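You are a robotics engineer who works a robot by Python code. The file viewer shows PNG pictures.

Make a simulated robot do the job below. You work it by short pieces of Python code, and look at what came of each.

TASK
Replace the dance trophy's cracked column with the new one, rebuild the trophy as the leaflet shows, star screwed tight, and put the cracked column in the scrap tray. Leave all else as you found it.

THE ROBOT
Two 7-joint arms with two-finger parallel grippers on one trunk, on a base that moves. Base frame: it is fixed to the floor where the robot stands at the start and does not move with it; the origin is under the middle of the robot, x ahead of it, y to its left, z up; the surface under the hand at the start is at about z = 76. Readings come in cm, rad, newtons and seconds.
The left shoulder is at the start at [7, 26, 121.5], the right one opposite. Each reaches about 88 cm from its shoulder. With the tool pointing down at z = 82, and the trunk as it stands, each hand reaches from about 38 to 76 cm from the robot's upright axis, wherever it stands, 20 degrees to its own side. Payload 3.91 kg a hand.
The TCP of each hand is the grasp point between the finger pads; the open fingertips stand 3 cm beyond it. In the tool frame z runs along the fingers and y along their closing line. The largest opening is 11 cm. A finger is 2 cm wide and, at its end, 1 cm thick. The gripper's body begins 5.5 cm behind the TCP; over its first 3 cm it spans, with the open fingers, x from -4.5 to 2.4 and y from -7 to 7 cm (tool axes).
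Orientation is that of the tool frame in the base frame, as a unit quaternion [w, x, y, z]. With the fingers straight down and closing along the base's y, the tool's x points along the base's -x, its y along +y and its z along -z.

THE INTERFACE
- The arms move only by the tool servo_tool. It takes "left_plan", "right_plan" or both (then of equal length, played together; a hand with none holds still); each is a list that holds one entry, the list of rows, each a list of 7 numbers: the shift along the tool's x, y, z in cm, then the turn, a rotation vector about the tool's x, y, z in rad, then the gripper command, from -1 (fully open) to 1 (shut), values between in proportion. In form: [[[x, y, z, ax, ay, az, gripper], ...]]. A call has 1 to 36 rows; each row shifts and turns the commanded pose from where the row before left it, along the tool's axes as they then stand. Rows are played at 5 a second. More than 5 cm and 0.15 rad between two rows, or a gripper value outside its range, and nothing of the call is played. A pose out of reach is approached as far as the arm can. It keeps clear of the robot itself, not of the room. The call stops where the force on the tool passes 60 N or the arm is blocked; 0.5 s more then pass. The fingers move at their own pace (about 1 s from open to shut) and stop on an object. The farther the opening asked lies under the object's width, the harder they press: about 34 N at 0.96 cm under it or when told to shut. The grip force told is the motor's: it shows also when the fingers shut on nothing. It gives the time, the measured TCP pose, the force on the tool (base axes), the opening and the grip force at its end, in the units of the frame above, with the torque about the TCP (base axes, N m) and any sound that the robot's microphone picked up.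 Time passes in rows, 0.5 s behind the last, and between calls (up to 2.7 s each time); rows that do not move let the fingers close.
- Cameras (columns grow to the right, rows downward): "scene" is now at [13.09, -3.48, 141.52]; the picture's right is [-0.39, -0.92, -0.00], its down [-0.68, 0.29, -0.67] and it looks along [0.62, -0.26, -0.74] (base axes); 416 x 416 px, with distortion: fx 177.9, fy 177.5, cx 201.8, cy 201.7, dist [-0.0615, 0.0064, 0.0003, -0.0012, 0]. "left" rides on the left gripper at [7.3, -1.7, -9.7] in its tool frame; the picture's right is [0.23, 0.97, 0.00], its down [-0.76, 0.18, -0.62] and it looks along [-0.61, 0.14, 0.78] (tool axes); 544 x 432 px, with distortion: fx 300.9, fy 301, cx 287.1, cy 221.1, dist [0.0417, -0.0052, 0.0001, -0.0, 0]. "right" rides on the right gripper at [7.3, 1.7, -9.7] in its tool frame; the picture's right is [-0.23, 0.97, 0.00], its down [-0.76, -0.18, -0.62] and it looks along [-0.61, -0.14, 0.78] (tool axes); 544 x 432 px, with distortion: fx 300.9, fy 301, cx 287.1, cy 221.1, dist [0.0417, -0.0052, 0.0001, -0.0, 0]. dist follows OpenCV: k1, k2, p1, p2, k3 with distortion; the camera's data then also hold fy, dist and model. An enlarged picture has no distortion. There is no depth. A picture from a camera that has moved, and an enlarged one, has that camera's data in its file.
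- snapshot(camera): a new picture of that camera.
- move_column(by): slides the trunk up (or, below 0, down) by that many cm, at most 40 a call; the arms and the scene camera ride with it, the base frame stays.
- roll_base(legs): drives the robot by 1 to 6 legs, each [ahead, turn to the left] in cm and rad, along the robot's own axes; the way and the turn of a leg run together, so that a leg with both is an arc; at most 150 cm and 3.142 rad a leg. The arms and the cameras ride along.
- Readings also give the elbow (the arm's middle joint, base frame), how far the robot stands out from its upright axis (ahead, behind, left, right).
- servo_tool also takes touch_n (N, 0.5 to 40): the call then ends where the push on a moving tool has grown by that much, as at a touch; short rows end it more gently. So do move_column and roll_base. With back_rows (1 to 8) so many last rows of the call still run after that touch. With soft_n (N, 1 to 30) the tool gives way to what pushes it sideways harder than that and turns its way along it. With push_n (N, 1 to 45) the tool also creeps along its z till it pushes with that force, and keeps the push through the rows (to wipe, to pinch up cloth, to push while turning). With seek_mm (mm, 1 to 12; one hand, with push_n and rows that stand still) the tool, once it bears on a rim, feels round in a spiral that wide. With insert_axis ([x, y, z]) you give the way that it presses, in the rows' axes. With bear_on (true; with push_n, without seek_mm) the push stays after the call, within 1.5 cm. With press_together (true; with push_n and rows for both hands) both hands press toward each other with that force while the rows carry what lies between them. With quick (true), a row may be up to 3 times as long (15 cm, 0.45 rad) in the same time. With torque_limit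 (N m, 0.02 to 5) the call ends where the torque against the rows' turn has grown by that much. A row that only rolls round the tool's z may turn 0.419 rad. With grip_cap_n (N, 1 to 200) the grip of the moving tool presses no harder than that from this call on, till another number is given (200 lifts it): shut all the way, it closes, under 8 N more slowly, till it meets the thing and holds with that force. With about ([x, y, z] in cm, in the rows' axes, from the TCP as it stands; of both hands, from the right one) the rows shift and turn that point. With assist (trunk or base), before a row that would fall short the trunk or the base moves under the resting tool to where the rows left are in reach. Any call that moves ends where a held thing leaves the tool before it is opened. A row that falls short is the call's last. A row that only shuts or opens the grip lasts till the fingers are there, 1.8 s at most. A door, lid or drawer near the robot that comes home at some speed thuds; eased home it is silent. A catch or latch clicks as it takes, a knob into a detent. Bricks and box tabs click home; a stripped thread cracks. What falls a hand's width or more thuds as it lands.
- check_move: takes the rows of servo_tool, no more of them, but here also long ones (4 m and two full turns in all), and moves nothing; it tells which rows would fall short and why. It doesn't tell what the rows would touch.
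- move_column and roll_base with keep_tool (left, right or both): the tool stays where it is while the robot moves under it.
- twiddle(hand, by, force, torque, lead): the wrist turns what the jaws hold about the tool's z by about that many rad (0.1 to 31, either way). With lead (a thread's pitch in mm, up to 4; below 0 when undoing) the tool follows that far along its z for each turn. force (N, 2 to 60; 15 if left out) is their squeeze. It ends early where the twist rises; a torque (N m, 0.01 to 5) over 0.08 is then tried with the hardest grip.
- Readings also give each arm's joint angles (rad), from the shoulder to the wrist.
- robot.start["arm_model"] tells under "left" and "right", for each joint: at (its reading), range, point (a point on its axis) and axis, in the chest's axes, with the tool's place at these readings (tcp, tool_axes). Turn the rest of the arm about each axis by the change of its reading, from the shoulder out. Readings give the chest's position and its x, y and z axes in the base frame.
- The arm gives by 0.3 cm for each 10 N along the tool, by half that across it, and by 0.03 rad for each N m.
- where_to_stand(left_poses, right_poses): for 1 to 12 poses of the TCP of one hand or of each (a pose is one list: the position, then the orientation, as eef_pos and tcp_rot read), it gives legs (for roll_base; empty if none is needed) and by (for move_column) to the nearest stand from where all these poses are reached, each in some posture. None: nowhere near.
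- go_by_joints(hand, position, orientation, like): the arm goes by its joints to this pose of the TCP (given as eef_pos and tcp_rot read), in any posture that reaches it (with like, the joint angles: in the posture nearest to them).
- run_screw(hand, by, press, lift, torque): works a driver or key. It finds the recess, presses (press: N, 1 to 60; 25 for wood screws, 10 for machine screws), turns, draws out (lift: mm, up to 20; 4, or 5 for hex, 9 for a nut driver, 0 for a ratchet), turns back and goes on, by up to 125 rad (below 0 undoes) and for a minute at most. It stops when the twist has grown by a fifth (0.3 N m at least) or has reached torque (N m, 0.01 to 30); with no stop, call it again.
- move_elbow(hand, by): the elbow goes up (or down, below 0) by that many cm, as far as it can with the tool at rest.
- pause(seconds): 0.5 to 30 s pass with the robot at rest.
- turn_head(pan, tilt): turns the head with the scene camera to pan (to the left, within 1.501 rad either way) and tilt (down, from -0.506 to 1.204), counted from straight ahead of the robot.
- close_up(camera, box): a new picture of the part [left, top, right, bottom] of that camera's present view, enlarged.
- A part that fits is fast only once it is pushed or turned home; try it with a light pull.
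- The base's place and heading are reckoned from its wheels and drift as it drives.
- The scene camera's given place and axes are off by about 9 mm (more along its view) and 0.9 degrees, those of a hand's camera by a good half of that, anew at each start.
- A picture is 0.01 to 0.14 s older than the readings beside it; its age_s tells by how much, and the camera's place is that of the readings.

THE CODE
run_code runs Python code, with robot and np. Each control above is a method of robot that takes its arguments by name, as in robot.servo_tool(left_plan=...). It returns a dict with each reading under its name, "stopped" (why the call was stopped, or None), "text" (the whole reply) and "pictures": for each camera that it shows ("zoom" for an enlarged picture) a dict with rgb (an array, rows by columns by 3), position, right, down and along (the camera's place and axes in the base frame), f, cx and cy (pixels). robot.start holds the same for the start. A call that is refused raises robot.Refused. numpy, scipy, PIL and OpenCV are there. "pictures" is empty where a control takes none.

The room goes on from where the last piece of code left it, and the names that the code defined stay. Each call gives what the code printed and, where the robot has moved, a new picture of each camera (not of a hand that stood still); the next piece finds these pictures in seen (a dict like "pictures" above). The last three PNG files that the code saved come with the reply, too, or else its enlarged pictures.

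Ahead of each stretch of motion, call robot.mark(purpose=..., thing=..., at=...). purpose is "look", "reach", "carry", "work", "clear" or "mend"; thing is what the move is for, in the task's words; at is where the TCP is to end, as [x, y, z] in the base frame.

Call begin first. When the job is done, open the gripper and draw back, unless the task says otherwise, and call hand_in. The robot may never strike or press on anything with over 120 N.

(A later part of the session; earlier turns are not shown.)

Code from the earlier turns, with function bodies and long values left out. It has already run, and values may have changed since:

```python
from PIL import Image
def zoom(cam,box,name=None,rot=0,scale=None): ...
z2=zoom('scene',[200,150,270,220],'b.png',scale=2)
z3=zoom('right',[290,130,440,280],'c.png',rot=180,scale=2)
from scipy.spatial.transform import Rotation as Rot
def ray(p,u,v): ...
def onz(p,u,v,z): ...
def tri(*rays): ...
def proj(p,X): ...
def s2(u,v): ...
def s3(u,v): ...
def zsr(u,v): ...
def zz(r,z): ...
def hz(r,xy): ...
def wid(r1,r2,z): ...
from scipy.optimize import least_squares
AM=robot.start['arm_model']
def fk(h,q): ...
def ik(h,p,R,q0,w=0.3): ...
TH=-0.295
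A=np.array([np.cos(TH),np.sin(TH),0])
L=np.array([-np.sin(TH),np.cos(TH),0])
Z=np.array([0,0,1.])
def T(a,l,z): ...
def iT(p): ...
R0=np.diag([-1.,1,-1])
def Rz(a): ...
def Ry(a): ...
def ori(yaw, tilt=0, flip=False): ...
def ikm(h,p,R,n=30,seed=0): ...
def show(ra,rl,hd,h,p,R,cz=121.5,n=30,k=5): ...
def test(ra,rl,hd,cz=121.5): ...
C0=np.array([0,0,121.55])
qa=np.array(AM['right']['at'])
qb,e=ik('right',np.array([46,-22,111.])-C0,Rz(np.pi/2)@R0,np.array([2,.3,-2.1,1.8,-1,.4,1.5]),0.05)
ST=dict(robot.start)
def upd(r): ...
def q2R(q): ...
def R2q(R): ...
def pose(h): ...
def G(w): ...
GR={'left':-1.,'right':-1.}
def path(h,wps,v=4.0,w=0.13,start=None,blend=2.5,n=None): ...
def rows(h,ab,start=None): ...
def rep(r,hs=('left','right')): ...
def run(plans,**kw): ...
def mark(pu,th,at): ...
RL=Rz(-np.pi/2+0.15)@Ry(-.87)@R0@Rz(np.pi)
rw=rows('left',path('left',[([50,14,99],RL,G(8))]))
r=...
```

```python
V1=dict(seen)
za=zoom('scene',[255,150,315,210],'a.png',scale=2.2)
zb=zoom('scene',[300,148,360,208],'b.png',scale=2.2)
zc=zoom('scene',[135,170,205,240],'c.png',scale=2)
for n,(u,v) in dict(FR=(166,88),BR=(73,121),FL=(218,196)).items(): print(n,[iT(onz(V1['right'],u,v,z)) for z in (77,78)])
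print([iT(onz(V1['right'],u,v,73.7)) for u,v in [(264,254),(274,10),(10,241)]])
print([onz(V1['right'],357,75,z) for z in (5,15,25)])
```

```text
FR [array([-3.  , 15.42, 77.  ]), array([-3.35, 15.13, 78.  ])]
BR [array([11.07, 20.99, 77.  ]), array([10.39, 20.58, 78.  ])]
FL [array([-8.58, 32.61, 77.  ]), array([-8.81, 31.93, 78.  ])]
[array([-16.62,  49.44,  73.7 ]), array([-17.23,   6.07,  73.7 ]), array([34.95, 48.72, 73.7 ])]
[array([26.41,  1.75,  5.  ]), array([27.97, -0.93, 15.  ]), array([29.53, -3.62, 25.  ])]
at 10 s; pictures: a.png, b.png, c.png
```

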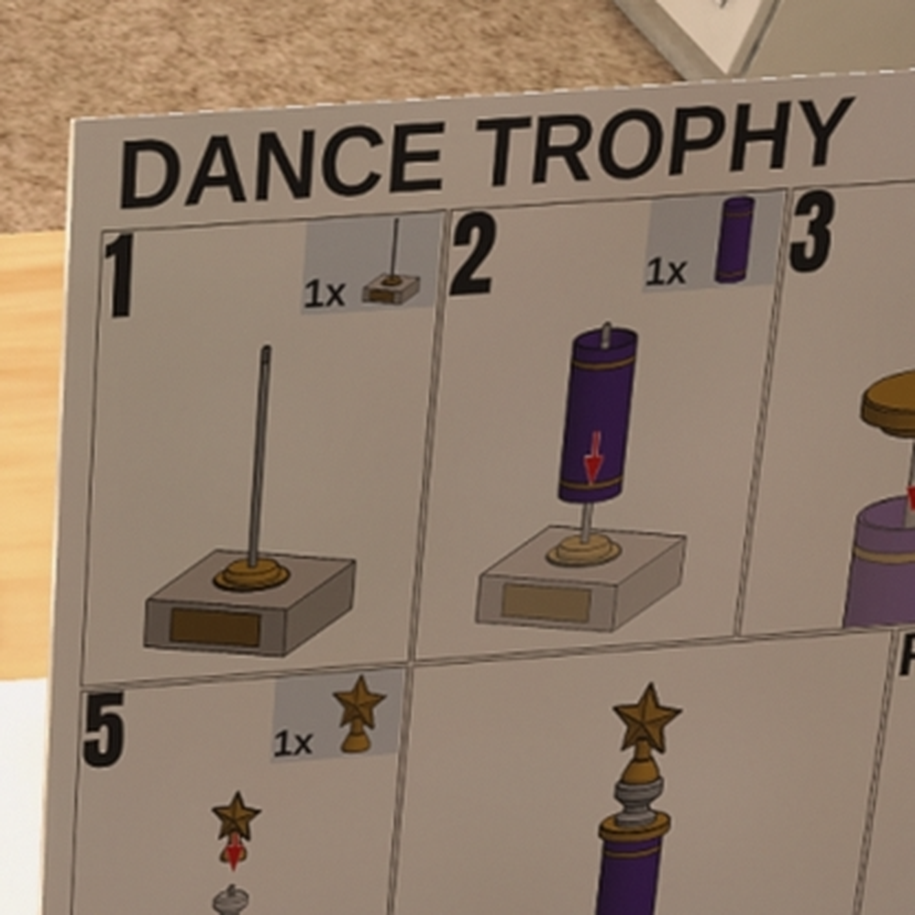

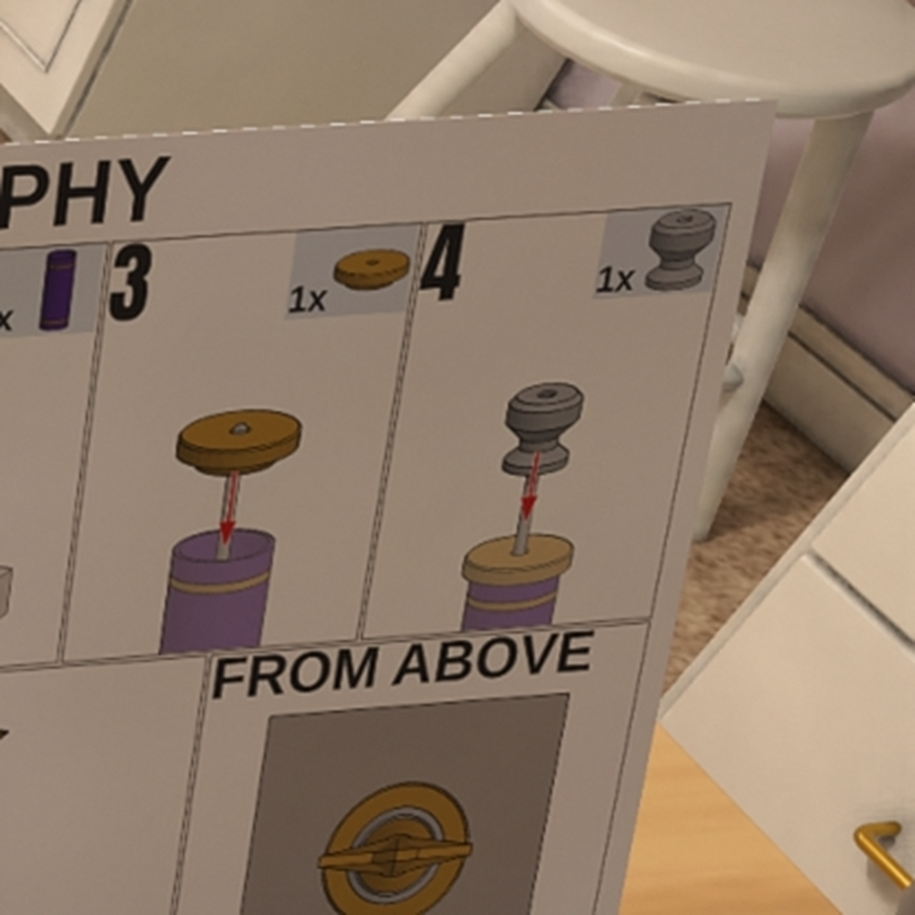

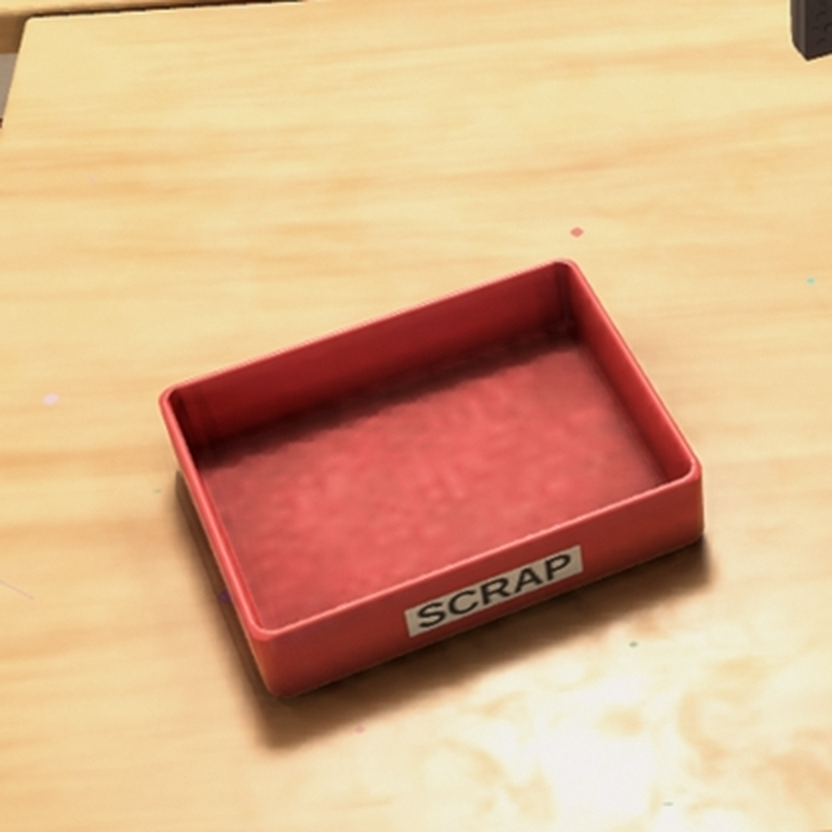

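```python
def zr(p,u,v,s=2): return ray(p,(u+.5)/s-.5,(v+.5)/s-.5)
for n,a,b in [('FR',(701,472),(167,87)),('BR',(570,259),(72,121)),('FL',(256,640),(219,197))]:
    X,e=tri(zr(zc,*a),ray(V1['right'],*b));print(n,iT(X),e)
print('BL',iT(zz(zr(zc,162,393),77.8)))
mark('reach','star',T(-2,0,111))
r=upd(robot.roll_base(legs=[[18,-0.24]]));rep(r);print(r['robot x, y, heading'],r['chest position'])
```

```text
FR [-2.62 15.92 76.61] [0.6093009878525663, 0.609300987852583]
BR [11.85 21.35 75.77] [0.2025053357996304, 0.2025053357996305]
FL [-8.38 33.64 76.11] [0.22982968262293935, 0.22982968262291853]
BL [ 3.46 38.05 77.8 ]
stopped: None t 12.3
left T [-2.79 38.02 99.07] F [-0.4  0.3 -0.5] M [0.   0.02 0.  ] open 8.02 gf 0.1 q [ 1.45  0.89 -1.58  2.02 -0.67  0.15 -1.85]
right T [ -4.52   1.7  110.93] F [ 0.32  0.31 -0.2 ] M [-0.02 -0.04 -0.01] open 11.03 gf 0.1 q [ 2.27  0.53 -2.03  2.06 -1.23  0.49  1.48]
[18.4, -2.11, -0.241] [18.21, -2.1, 121.38]
at 12 s; pictures: scene, right, left
```

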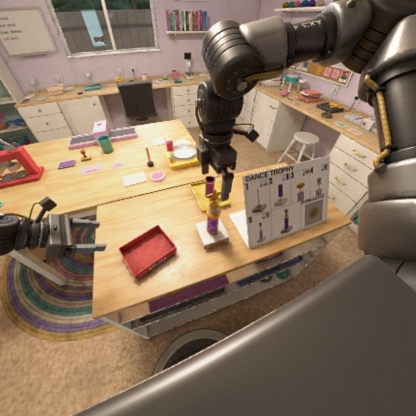

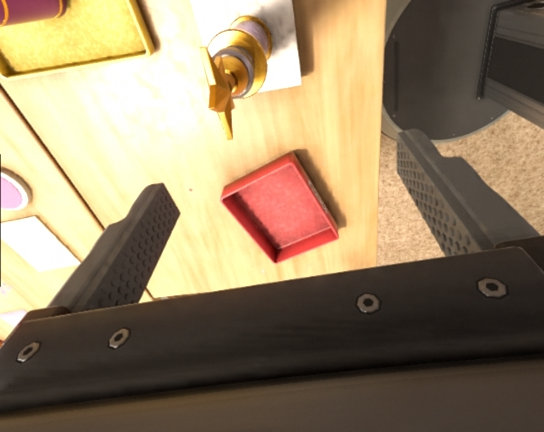

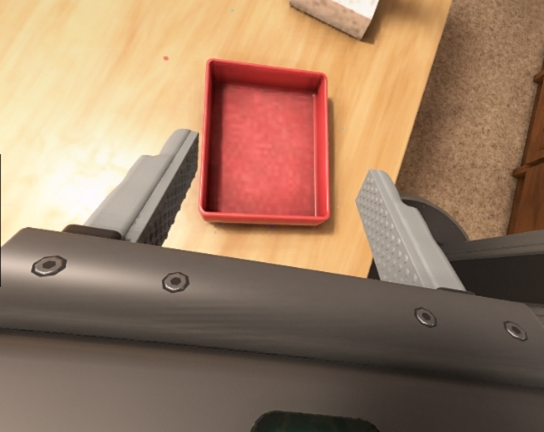

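```python
V2=dict(seen);V2pose={h:pose(h) for h in('left','right')}
a2=zoom('right',[165,0,325,150],'a.png',scale=2)
b2=zoom('scene',[175,175,250,250],'b.png',scale=2.4)
c2=zoom('left',[150,0,400,240],'c.png',scale=2)
print(a2['rgb'].shape,c2['rgb'].shape)
```

```text
(435, 544, 3) (435, 544, 3)
at 12 s; pictures: a.png, b.png, c.png
```

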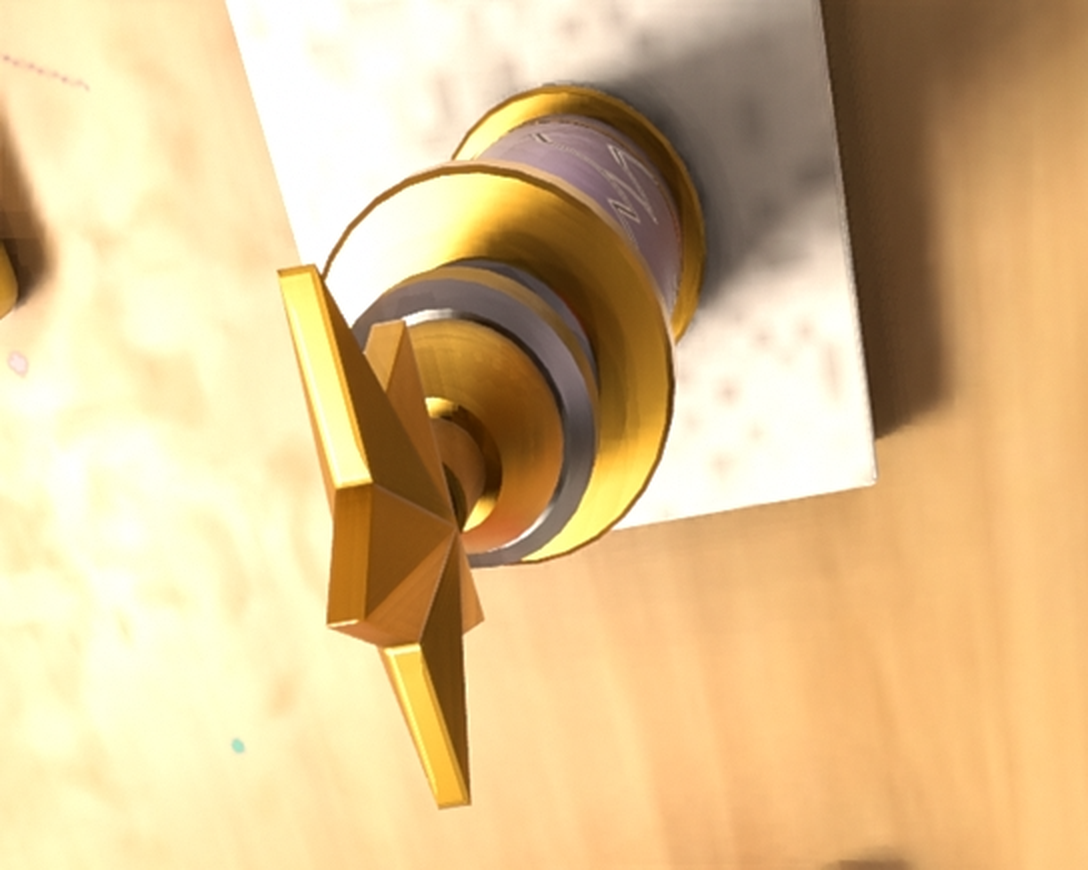

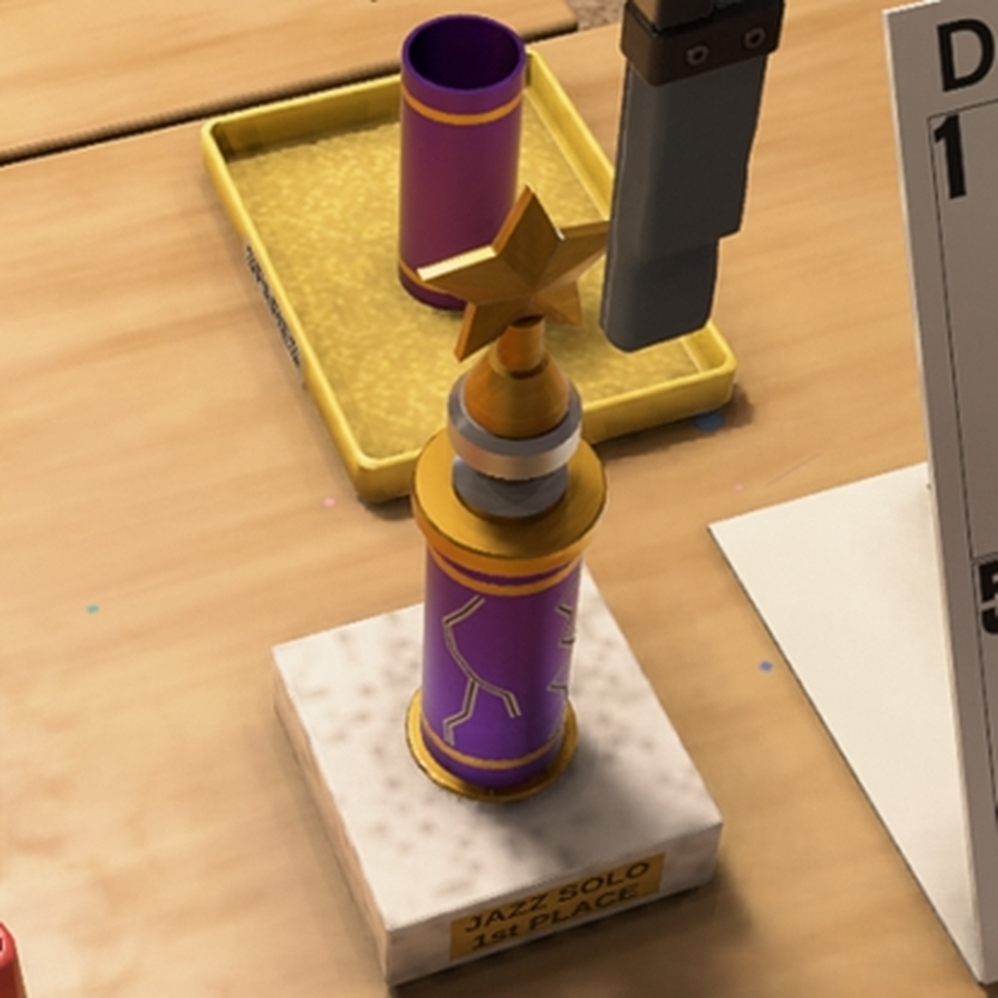

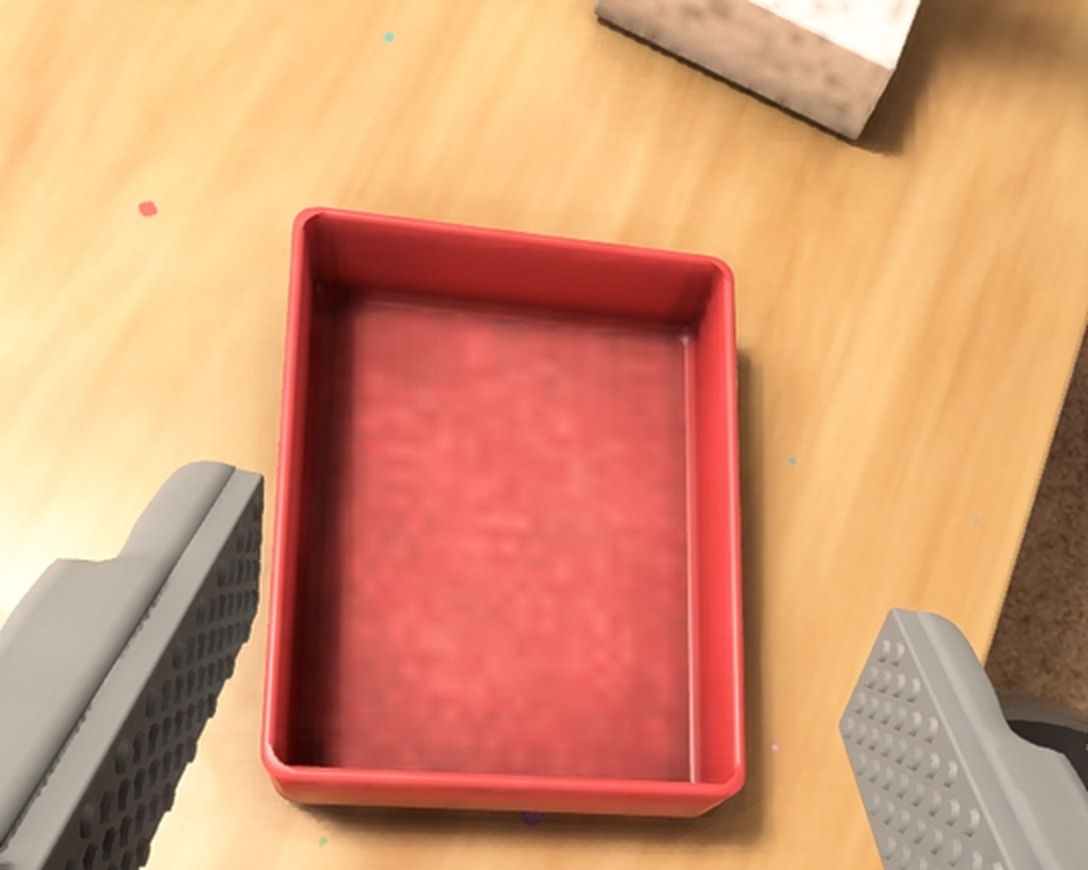

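```python
def ra(u,v): return zr(a2,u,v,2)
def rb(u,v): return zr(b2,u,v,2.4)
def rc(u,v): return zr(c2,u,v,2)
for n,rs in dict(tipfront=[ra(363,622),rb(528,188)],apex=[ra(455,524),rb(531,285)],armL=[ra(470,803),rb(424,281)],lowL=[ra(484,618),rb(459,361)],lowR=[ra(405,320),rb(582,327)],FL=[ra(877,482),rb(387,933),rc(892,67)],teal=[ra(237,746),rb(92,609),rc(389,37)],pink=[ra(17,362),rb(329,502)]).items():
    X,e=tri(*rs);print(n,iT(X),np.round(e,2))
for h,zp in (('left',c2),):
    p,R=V2pose[h];w=ST[h+'_opening']/2
    for x in (-1,1):
        for y in (-w,w): print(h,x,y,proj(zp,p+R@[x,y,3])*2)
f1=zoom('right',[120,160,220,260],'a.png',scale=2);f2=zoom('right',[360,100,460,200],'b.png',scale=2)
p,R=V2pose['right'];w=ST['right_opening']/2
for x in (-1,1): print(x,proj(f1,p+R@[x,-w,3])*2,proj(f2,p+R@[x,w,3])*2)
```

```text
tipfront [ -0.21  -0.01 101.28] [0.1 0.1]
apex [-0.78 -0.07 98.33] [0.14 0.14]
armL [-0.32  2.87 99.19] [0.03 0.03]
lowL [-0.31  1.73 95.7 ] [0.04 0.04]
lowR [-0.28 -1.9  95.62] [0.12 0.12]
FL [-6.05  5.32 79.14] [0.23 1.01 0.85]
teal [11.09  9.84 75.51] [0.4  1.1  0.77]
pink [14.41  0.48 72.13] [0.06 0.06]
left -1 -4.01 [281.96 645.73]
left -1 4.01 [849.91 756.24]
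left 1 -4.01 [292.04 506.71]
left 1 4.01 [906.   637.21]
-1 [691.35 451.27] [481.99 604.38]
1 [539.13 173.93] [483.46 258.75]
at 12 s; pictures: a.png, b.png
```

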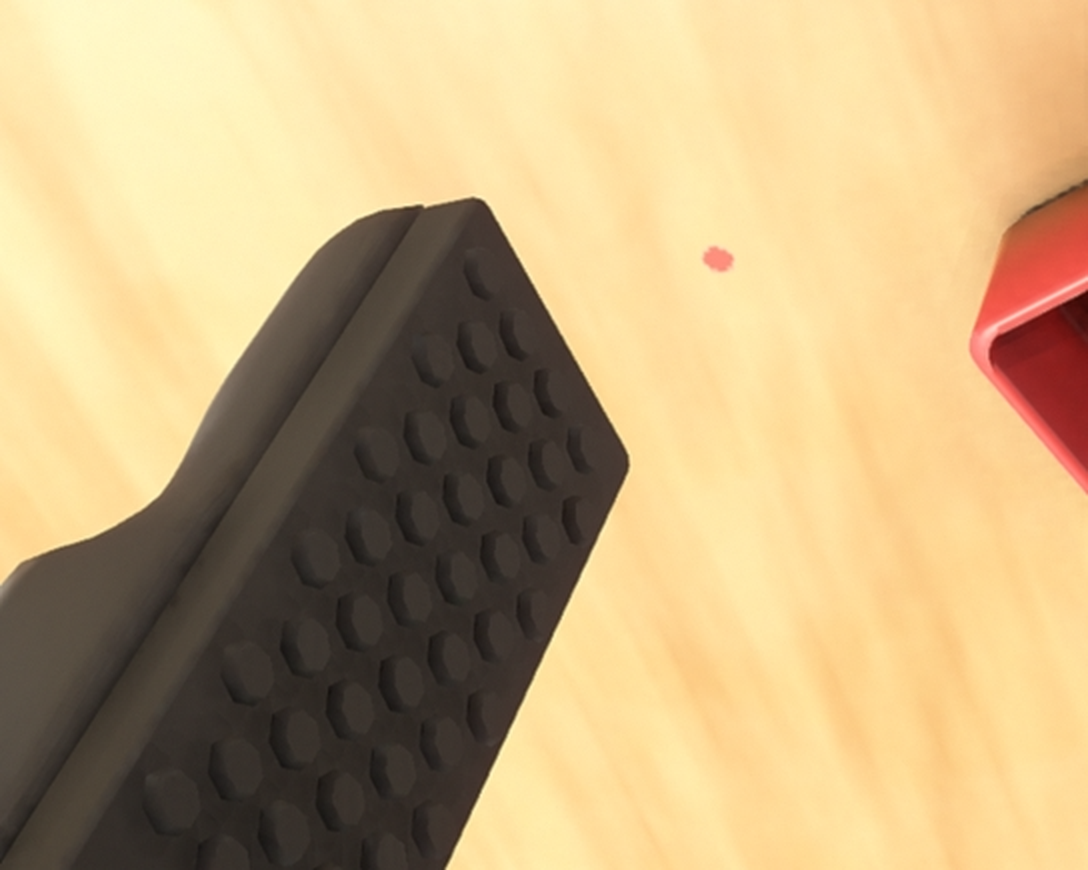

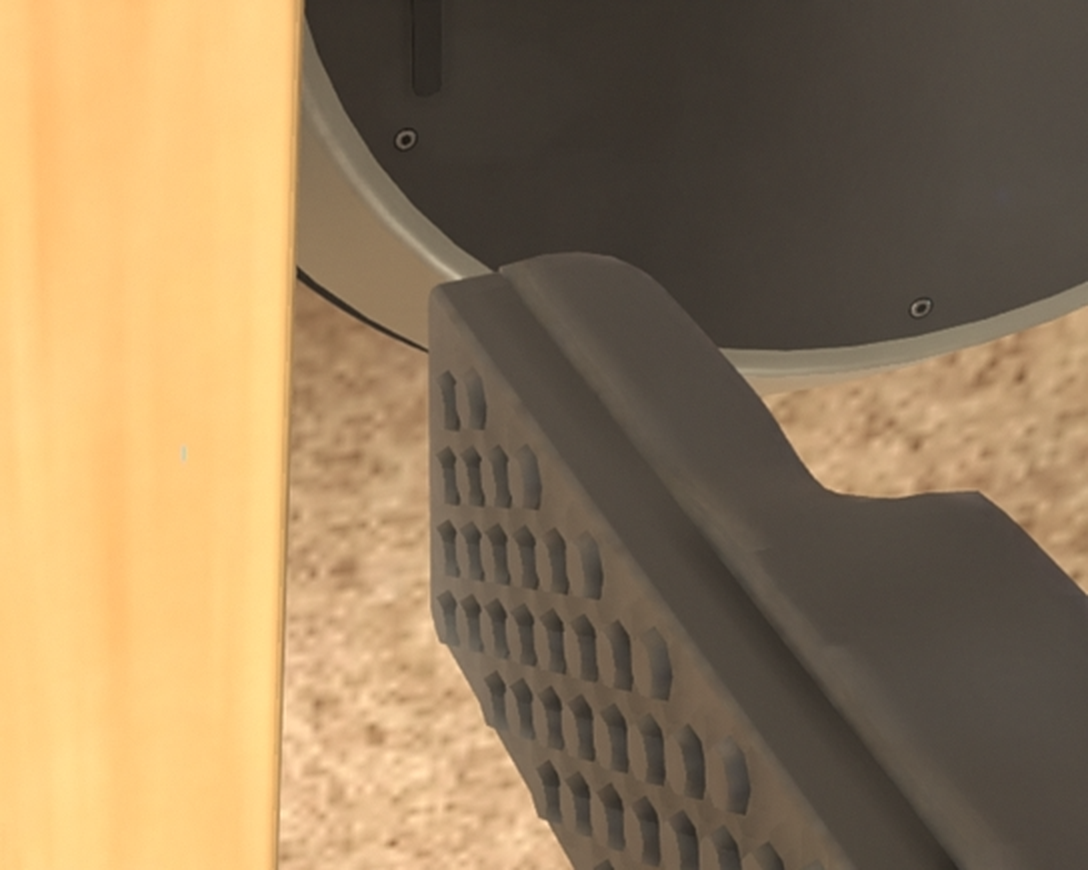

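```python
OBS=[]  # (cam, stand, pic, name, u, v, sigma_px)
def add(cam,stand,pic,s,d,rot=False,sig=2.0):
    Hh,Ww=pic['rgb'].shape[:2]
    for n,(u,v) in d.items():
        u=(u+.5)/s-.5;v=(v+.5)/s-.5
        if rot: u=Ww-1-u;v=Hh-1-v
        OBS.append((cam,stand,pic,n,u,v,sig/s))
add('scene',0,z2,2,dict(FL=(204,757),FR=(486,729),BR=(420,536),BL=(166,553),t_teal=(39,521),t_pink=(237,480),t_blue2=(556,650),t_pink2=(568,522),tip=(393,149),apex=(385,238),armL=(302,210),armR=(471,200),lowL=(323,291),lowR=(425,285),foot=(535,543)))
add('right',0,z3,2,dict(FR=(710,711),BR=(778,343),t_pink=(632,203)),rot=True,sig=3)
add('scene',0,zc,2,dict(t_red=(577,232),t_teal=(811,280),t_green=(633,644),t_pinkF=(360,729),t_green2=(157,491)))
add('right',0,V1['right'],1,dict(t_red=(40,105)),sig=.8)
add('scene',1,b2,2.4,dict(FL=(387,933),FR=(721,822),BL=(273,647),t_teal=(92,609),t_pink=(329,502),t_blue2=(765,666),t_pink2=(739,487),foot=(709,526),tip=(528,188),apex=(531,285),armL=(424,281),lowL=(459,361),lowR=(582,327)),sig=2.5)
add('right',1,a2,2,dict(FL=(877,482),t_teal=(237,746),t_pink=(17,362),tip=(363,622),apex=(455,524),armL=(470,803),armR=(317,264),lowL=(484,618),lowR=(405,320)),sig=3)
add('right',1,f1,2,dict(t_red=(718,259)),sig=4)
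add('left',1,c2,2,dict(FL=(892,67),t_teal=(389,37),t_red=(148,208),t_green=(792,461),t_pinkF=(774,747),t_green2=(323,841)))
KN={}
for h,zp,pts in (('left',c2,{(1,-1):(263,475),(-1,-1):(259,608),(1,1):(893,608),(-1,1):(840,727)}),('right',f1,{(1,-1):(482,195),(-1,-1):(631,463)}),('right',f2,{(1,1):(430,284),(-1,1):(432,620)})):
    p,R=V2pose[h];w=ST[h+'_opening']/2
    for (x,y),uv in pts.items():
        n=f'k_{h}{x}{y}';KN[n]=p+R@[x*.98,y*(w+.04),3];add(h,1,zp,2,{n:uv},sig=3 if h=='left' else 7)
CAMS=['scene','right','left']
def fix(pic,e,drift=None):
    B=np.c_[pic['right'],pic['down'],pic['along']];o=np.array(pic['position'])+B@e[:3];B=B@Rot.from_rotvec(e[3:]).as_matrix()
    if drift is not None: Rd=Rz(drift[2]);o=Rd@o+np.r_[drift[:2],0];B=Rd@B
    q=dict(pic);q.update(position=o,right=B[:,0],down=B[:,1],along=B[:,2]);return q
def bundle():
    global CE,PT,ZT
    names=sorted({o[3] for o in OBS if o[3] not in KN})
    X0=[]
    for n in names:
        rs=[ray(o[2],o[4],o[5]) for o in OBS if o[3]==n]
        X0.append(zz(rs[0],74) if n.startswith('t_') or len(rs)<2 else tri(*rs)[0])
    def f(x):
        E={c:x[6*i:6*i+6] for i,c in enumerate(CAMS)};dr=x[18:21];zt=x[21];zb_=x[22];P=dict(zip(names,x[23:].reshape(-1,3)));P.update(KN)
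        res=[(proj(fix(pic,E[c],dr if s==0 else None),P[n])-[u,v])/sg for c,s,pic,n,u,v,sg in OBS]
        res+=[E['scene']/[.45,.45,.8,.009,.009,.009],E['right']/[.25,.25,.4,.005,.005,.005],E['left']/[.25,.25,.4,.005,.005,.005],dr/[.5,.5,.01]]
        res+=[[(P[n][2]-zt)/.02] for n in names if n.startswith('t_')]+[[(P[n][2]-zb_)/.03] for n in('FL','FR','BL','BR')]
        return np.concatenate(res)
    s=least_squares(f,np.r_[np.zeros(21),74,77,np.ravel(X0)],loss='soft_l1',x_scale='jac')
    x=s.x;CE={c:x[6*i:6*i+6] for i,c in enumerate(CAMS)};PT=dict(zip(names,x[23:].reshape(-1,3)));ZT=x[21]
    sd=np.sqrt(np.diag(np.linalg.inv(s.jac.T@s.jac)))
    print('rms',np.sqrt(np.mean(f(x)**2)),'table',x[21],sd[21],'basetop',x[22],'drift',x[18:21]*[1,1,57.3])
    for c in CAMS: print(c,CE[c][:3],CE[c][3:]*57.3)
    for i,n in enumerate(names): print(n,iT(PT[n]),sd[23+3*i:26+3*i])
bundle()
```

```text
rms 0.5613935460122772 table 75.82913199424671 0.1739059343417519 basetop 79.3695700265839 drift [ 0.2  -0.4   0.25]
scene [0.65 0.08 0.36] [0.76 0.21 0.53]
right [ 0.27 -0.12 -0.01] [-0.09  0.15 -0.04]
left [0.2  0.37 0.13] [-0.11  0.13  0.36]
BL [ 4.69  4.83 79.37] [0.14 0.1  0.17]
BR [ 4.46 -5.94 79.37] [0.15 0.1  0.17]
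FL [-6.26  5.07 79.37] [0.08 0.07 0.17]
FR [-6.26 -5.92 79.37] [0.1  0.09 0.17]
apex [-1.52 -0.51 99.72] [0.07 0.05 0.19]
armL [ -1.04   2.28 100.67] [0.07 0.06 0.17]
armR [ -1.11  -3.33 100.68] [0.07 0.04 0.19]
foot [  6.23 -11.97  76.52] [0.42 0.43 0.65]
lowL [-1.04  1.22 97.31] [0.07 0.05 0.18]
lowR [-1.08 -2.24 97.31] [0.07 0.04 0.19]
t_blue2 [  0.53 -11.36  75.83] [0.11 0.13 0.17]
t_green [-8.14 18.59 75.83] [0.1  0.09 0.17]
t_green2 [ 1.74 37.36 75.83] [0.11 0.11 0.18]
t_pink [12.5   0.13 75.83] [0.12 0.09 0.18]
t_pink2 [  7.99 -14.12  75.83] [0.13 0.14 0.17]
t_pinkF [-10.83  28.85  75.83] [0.11 0.09 0.17]
t_red [15.29 19.7  75.83] [0.14 0.11 0.17]
t_teal [10.86  9.47 75.83] [0.11 0.09 0.17]
tip [ -1.04  -0.5  102.77] [0.08 0.05 0.19]
at 12 s; pictures: none, as the robot has not moved
```

```python
from PIL import ImageDraw
O=T(-0.85,-0.5,0)
def cz(cam,box,name=None,scale=2,rot=0):
    p=zoom(cam,box,name,rot,scale);q=fix(p,CE[cam]);q['raw']=p;q['s']=scale;return q
def pr(q,u,v): return zr(q,u,v,q['s'])
def circ(q,cs,name,s=None,pts=()):
    s=s or q['s'];im=Image.fromarray(q['rgb']);im=im.resize((int(im.width*s),int(im.height*s)),Image.LANCZOS);d=ImageDraw.Draw(im)
    for a,l,z,r in cs:
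        for t in np.linspace(0,2*np.pi,72,endpoint=False):
            u,v=(proj(q,T(a+r*np.cos(t),l+r*np.sin(t),z))+.5)*s-.5;d.ellipse([u-1,v-1,u+1,v+1],fill=(0,255,255))
    for X in pts:
        u,v=(proj(q,X)+.5)*s-.5;d.line([u-6,v,u+6,v],fill=(0,255,0));d.line([u,v-6,u,v+6],fill=(0,255,0))
    im.save(name)
A2=fix(a2,CE['right']);A2['s']=2;B2=fix(b2,CE['scene']);B2['s']=2.4;Z2=fix(z2,CE['scene']);Z2['s']=2
def fitc(obs,x0,fixed=()):
    # obs: [(pic,[(u,v)..])]; circle (a,l,z,r)
    free=[i for i in range(4) if i not in fixed]
    def f(y):
        x=np.array(x0,float);x[free]=y
        return [np.linalg.norm(iT(zz(pr(q,u,v),x[2]))[:2]-x[:2])-x[3] for q,ps in obs for u,v in ps]
    s=least_squares(f,np.array(x0,float)[free]);x=np.array(x0,float);x[free]=s.x
    return x,float(np.sqrt(np.mean(s.fun**2)))
print('cap top',fitc([(A2,[(326,272),(360,215),(420,177),(480,166),(560,185),(630,245),(668,320),(672,400),(650,475),(600,537),(540,560)]),(B2,[(414,490),(425,452),(605,485),(595,455),(510,558),(450,541),(570,542)])],[0,0,91.5,2.8]))
print('collar',fitc([(A2,[(455,155),(500,103),(560,85),(630,102),(685,165),(705,240),(690,318)]),(B2,[(406,728),(420,688),(577,735),(492,797),(440,782),(545,782)])],[0,0,79.6,2.7]))
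print('new top',fitc([(B2,[(403,58),(525,53),(465,15),(462,97),(420,28),(508,25),(418,84),(508,83)])],[20,-8,87,2.25],fixed=(3,)))
circ(B2,[(0,0,91.4,2.7),(0,0,79.6,2.65),(0,0,94.2,1.8),(0,0,93.4,1.8),(0,0,94.7,1.4)],'a.png')
circ(A2,[(0,0,91.4,2.7),(0,0,79.6,2.65),(0,0,94.2,1.8),(0,0,94.7,1.4)],'b.png')
```

```text
cap top (array([-0.1 , -0.02, 91.65,  2.63]), 0.028990891653979122)
collar (array([-0.1 ,  0.01, 79.95,  2.64]), 0.024648348190971118)
new top (array([-39.96,  18.23, 141.16,   2.25]), 2.6491947487572542e-11)
at 12 s; pictures: a.png, b.png
```

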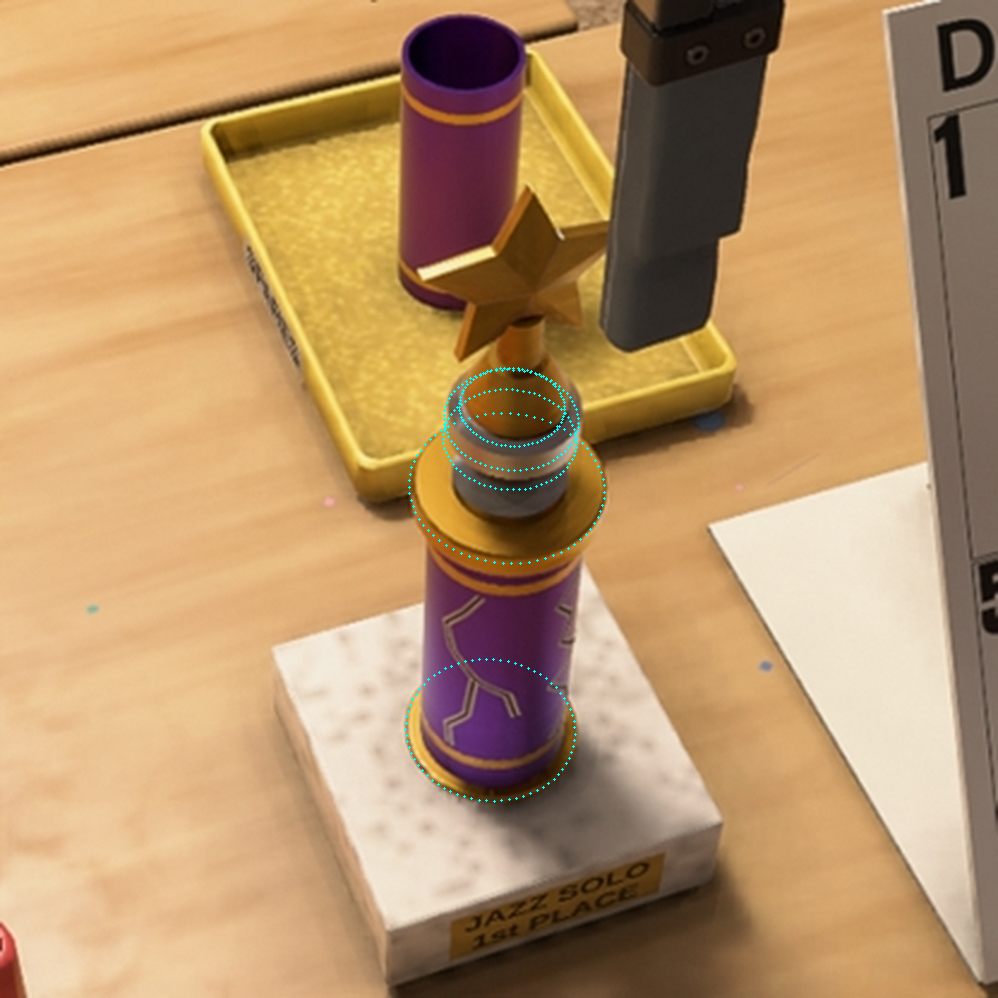

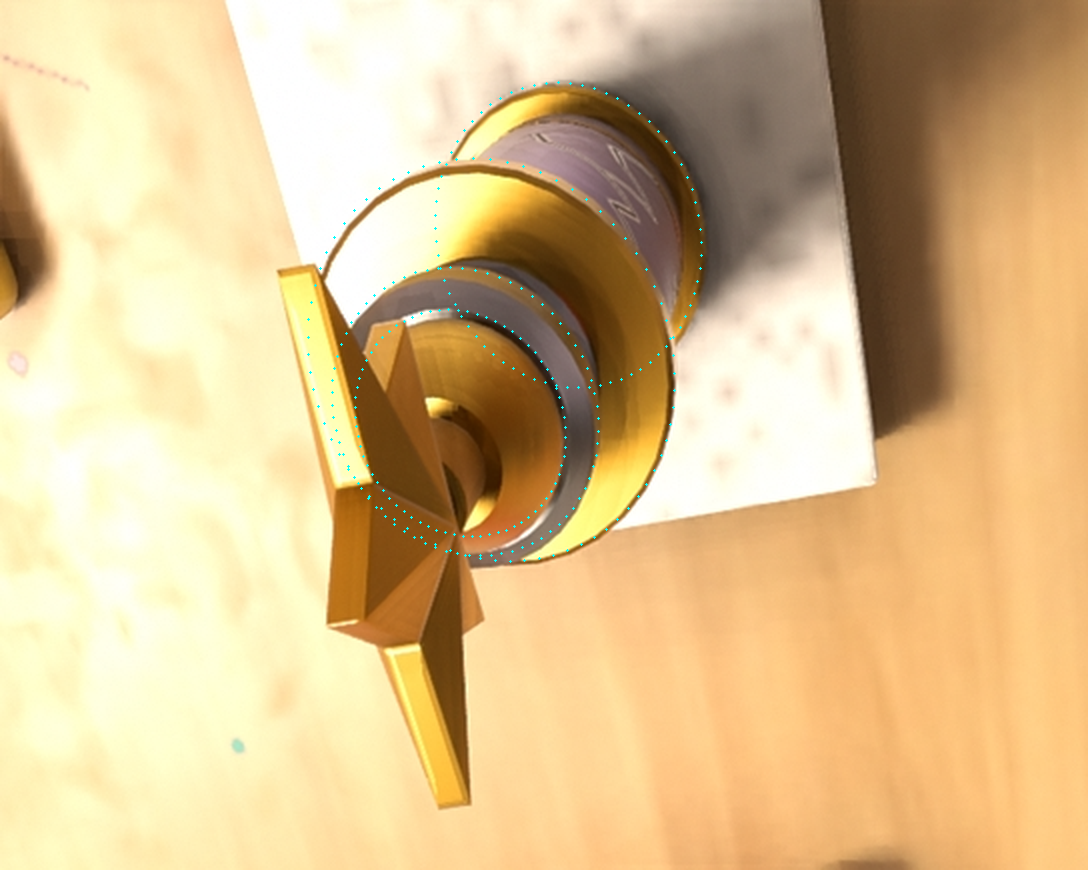

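```python
O=T(-0.06,0,0)
C2=fix(c2,CE['left']);C2['s']=2;ZC=fix(zc,CE['scene'],[0.2,-0.4,0.25/57.3]);ZC['s']=2
TR=[]
for n,a,b in [('FR',(701,472),(733,263)),('BR',(570,259),(298,207)),('FL',(256,640),(740,795)),('BL',(162,393),(264,772))]:
    X,e=tri(pr(ZC,*a),pr(C2,*b));print(n,iT(X),np.round(e,2));TR.append(iT(X))
print(np.mean(TR,0))
TL=1.0
RL=ori(-np.pi/2,TL,True)
dn=3*np.cos(TL)+np.sin(TL);hz_=3*np.sin(TL)-np.cos(TL)
PRESS=T(0,2.8+hz_,79.37+dn);print(iT(PRESS))
RS=ori(np.pi/2)
pl=path('left',[(PRESS+7*L+5*Z,RL,None),(PRESS+1.0*Z,RL,None,2.5)],v=4)
prr=path('right',[(T(0,0,106.5),RS,G(5.5),2),(T(0,0,100.7),RS,G(5),1.5)],n=len(pl))
rl,rr=rows('left',pl),rows('right',prr)
print(len(rl),robot.check_move(left_plan=[rl],right_plan=[rr])['text'])
```

```text
FR [-2.47 15.96 79.91] [0.07 0.07]
BR [10.49 20.45 79.57] [0.03 0.03]
FL [-8.39 32.53 79.78] [0.04 0.04]
BL [ 4.5  37.06 79.62] [0.01 0.01]
[ 1.03 26.5  79.72]
[ 0.    4.78 81.83]
14 every row is in reach
at 12 s; pictures: scene
```

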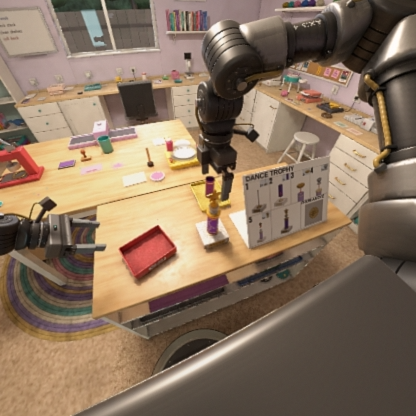

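```python
mark('reach','trophy base and star',T(0,0,100.7))
r=run({'left':rl,'right':rr})
s1=cz('scene',[165,165,255,255],'a.png',2.2)
r1=cz('right',[190,100,390,280],'b.png',2)
l1=cz('left',[140,60,420,280],'c.png',2)
```

```text
stopped: None t 15.4
left T [ 0.05  4.8  82.93] F [-0.64 -0.3   0.6 ] M [ 0.01 -0.01 -0.02] open 8.02 gf 0.1 q [ 1.13 -0.   -1.69  1.2  -0.42  0.15 -2.12]
right T [  0.01   0.05 100.73] F [0.33 0.62 0.  ] M [ 0.02 -0.    0.01] open 5.07 gf 0.0 q [ 2.05  0.55 -2.13  1.96 -1.15  0.27  1.41]
  > left joints allow a turn about the tool's z of: [1.571, -4.363]
  > right joints allow a turn about the tool's z of: [1.571, -4.363]
at 15 s; pictures: scene, right, left, a.png, b.png, c.png
```

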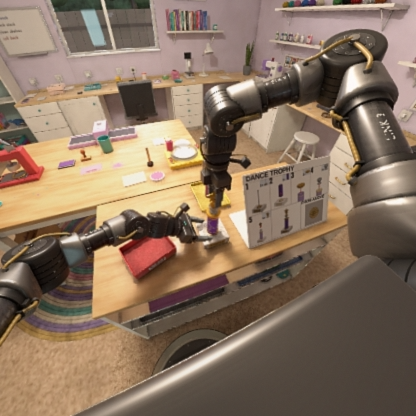

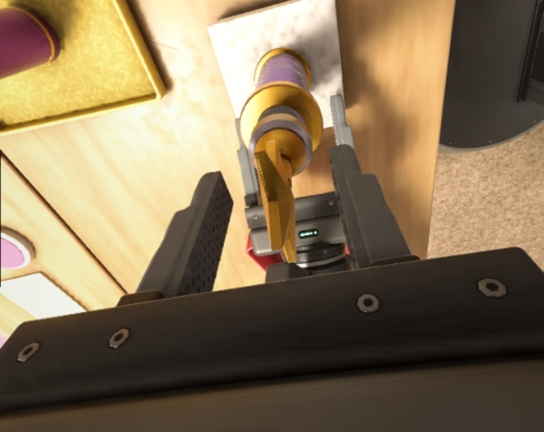

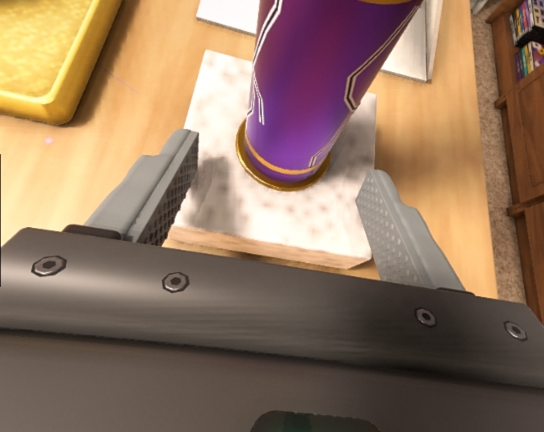

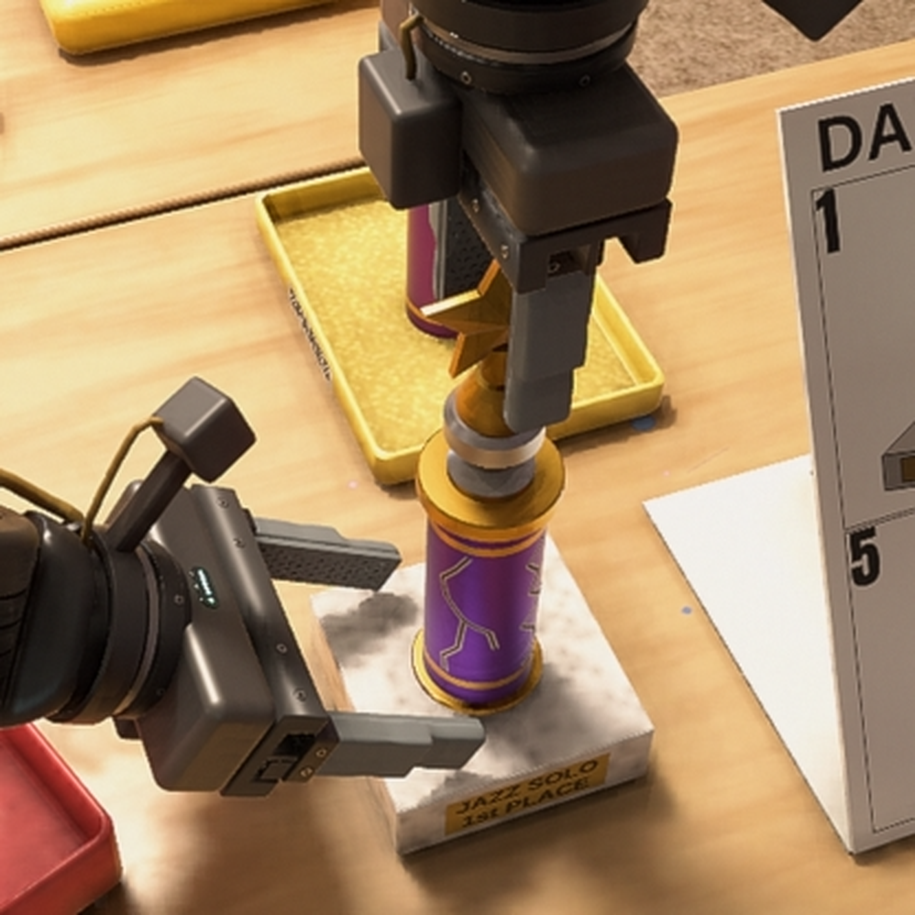

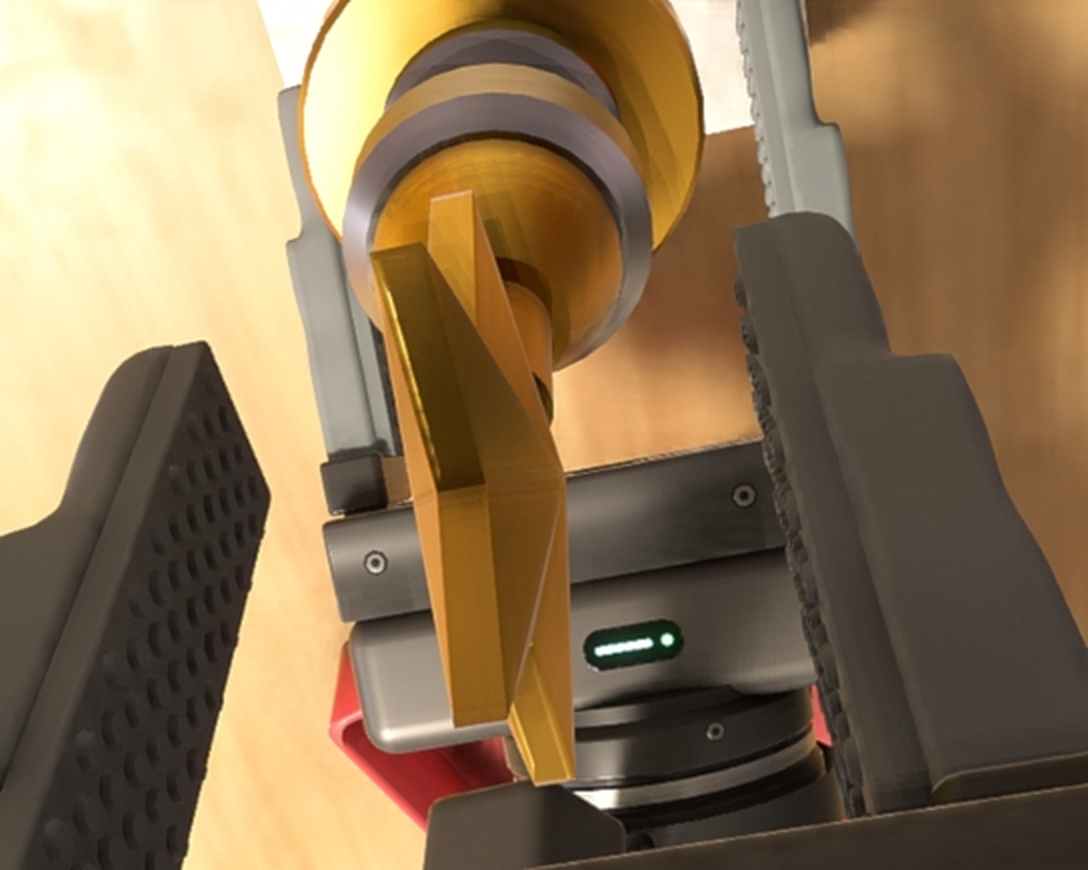

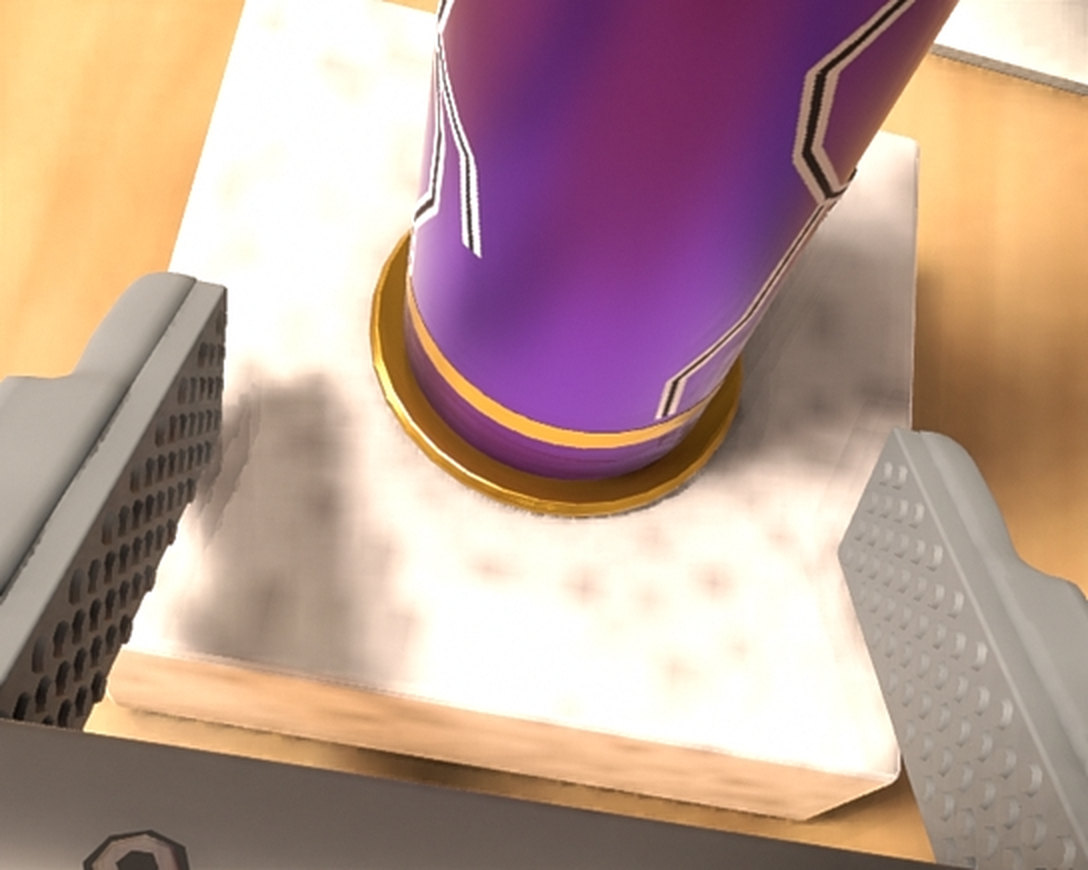

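```python
add('right',1,r1['raw'],2,dict(tip=(508,722),armL=(574,778),armR=(424,242),lowR=(472,190)),sig=3)
add('left',1,l1['raw'],2,dict(FL=(898,777),BL=(118,650),FR=(918,143)),sig=3)
add('scene',1,s1['raw'],2.2,dict(FL=(396,815),FR=(653,731),BL=(311,598),t_pink=(352,484),t_blue2=(686,610),armL=(423,313),lowL=(452,378)),sig=2.5)
p,R=pose('right');w=ST['right_opening']/2
for (x,y),uv in {(1,-1):(205,340),(-1,-1):(271,495),(1,1):(733,229)}.items():
    n=f'k2_{x}{y}';KN[n]=p+R@[x*.98,y*(w+.04),3];add('right',1,r1['raw'],2,{n:uv},sig=4)
bundle()
p,R=pose('left');down=R.T@(-Z)
mark('work','hold trophy base',PRESS)
r=run({'left':[[*(down*0.45),0,0,0,GR['left']]]*2+[[0,0,0,0,0,0,GR['left']]]*8},push_n=22,insert_axis=[float(x) for x in down],bear_on=True)
```

```text
rms 1.2490904289291591 table 75.81398866223228 0.12895430987477735 basetop 79.58102355472242 drift [ 0.22 -0.28  0.19]
scene [0.44 0.21 0.47] [0.86 0.47 0.43]
right [ 0.42 -0.03 -0.11] [ 0.1  -0.13 -0.03]
left [0.15 0.47 0.04] [0.12 0.24 0.49]
BL [ 5.09  5.25 79.6 ] [0.16 0.07 0.09]
BR [ 5.14 -5.51 79.58] [0.11 0.09 0.09]
FL [-5.39  5.43 79.56] [0.05 0.07 0.09]
FR [-5.51 -5.47 79.58] [0.05 0.07 0.09]
apex [-0.65 -0.04 99.72] [0.07 0.05 0.13]
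armL [ -0.12   2.77 100.65] [0.07 0.05 0.1 ]
armR [ -0.19  -2.87 100.62] [0.07 0.04 0.11]
foot [  7.04 -11.58  76.65] [0.41 0.43 0.63]
lowL [-0.17  1.69 97.3 ] [0.06 0.05 0.11]
lowR [-0.16 -1.79 97.27] [0.06 0.04 0.11]
t_blue2 [  1.44 -11.02  75.81] [0.1  0.12 0.13]
t_green [-7.27 18.97 75.81] [0.1  0.09 0.13]
t_green2 [ 2.67 37.76 75.81] [0.11 0.1  0.13]
t_pink [13.43  0.45 75.81] [0.1  0.09 0.13]
t_pink2 [  8.92 -13.81  75.81] [0.13 0.14 0.13]
t_pinkF [-9.94 29.25 75.81] [0.11 0.1  0.13]
t_red [16.27 20.03 75.81] [0.1  0.1  0.13]
t_teal [11.8   9.79 75.82] [0.08 0.09 0.13]
tip [ -0.13  -0.01 102.71] [0.06 0.05 0.09]
stopped: None t 17.5
left T [-0.11  4.58 82.15] F [ 0.72 -0.3  21.7 ] M [-0.42  0.13 -0.01] open 8.02 gf 0.0 q [ 1.1  -0.01 -1.7   1.16 -0.39  0.18 -2.15]
  > left joints allow a turn about the tool's z of: [1.571, -4.189]
at 18 s; pictures: scene, left
```

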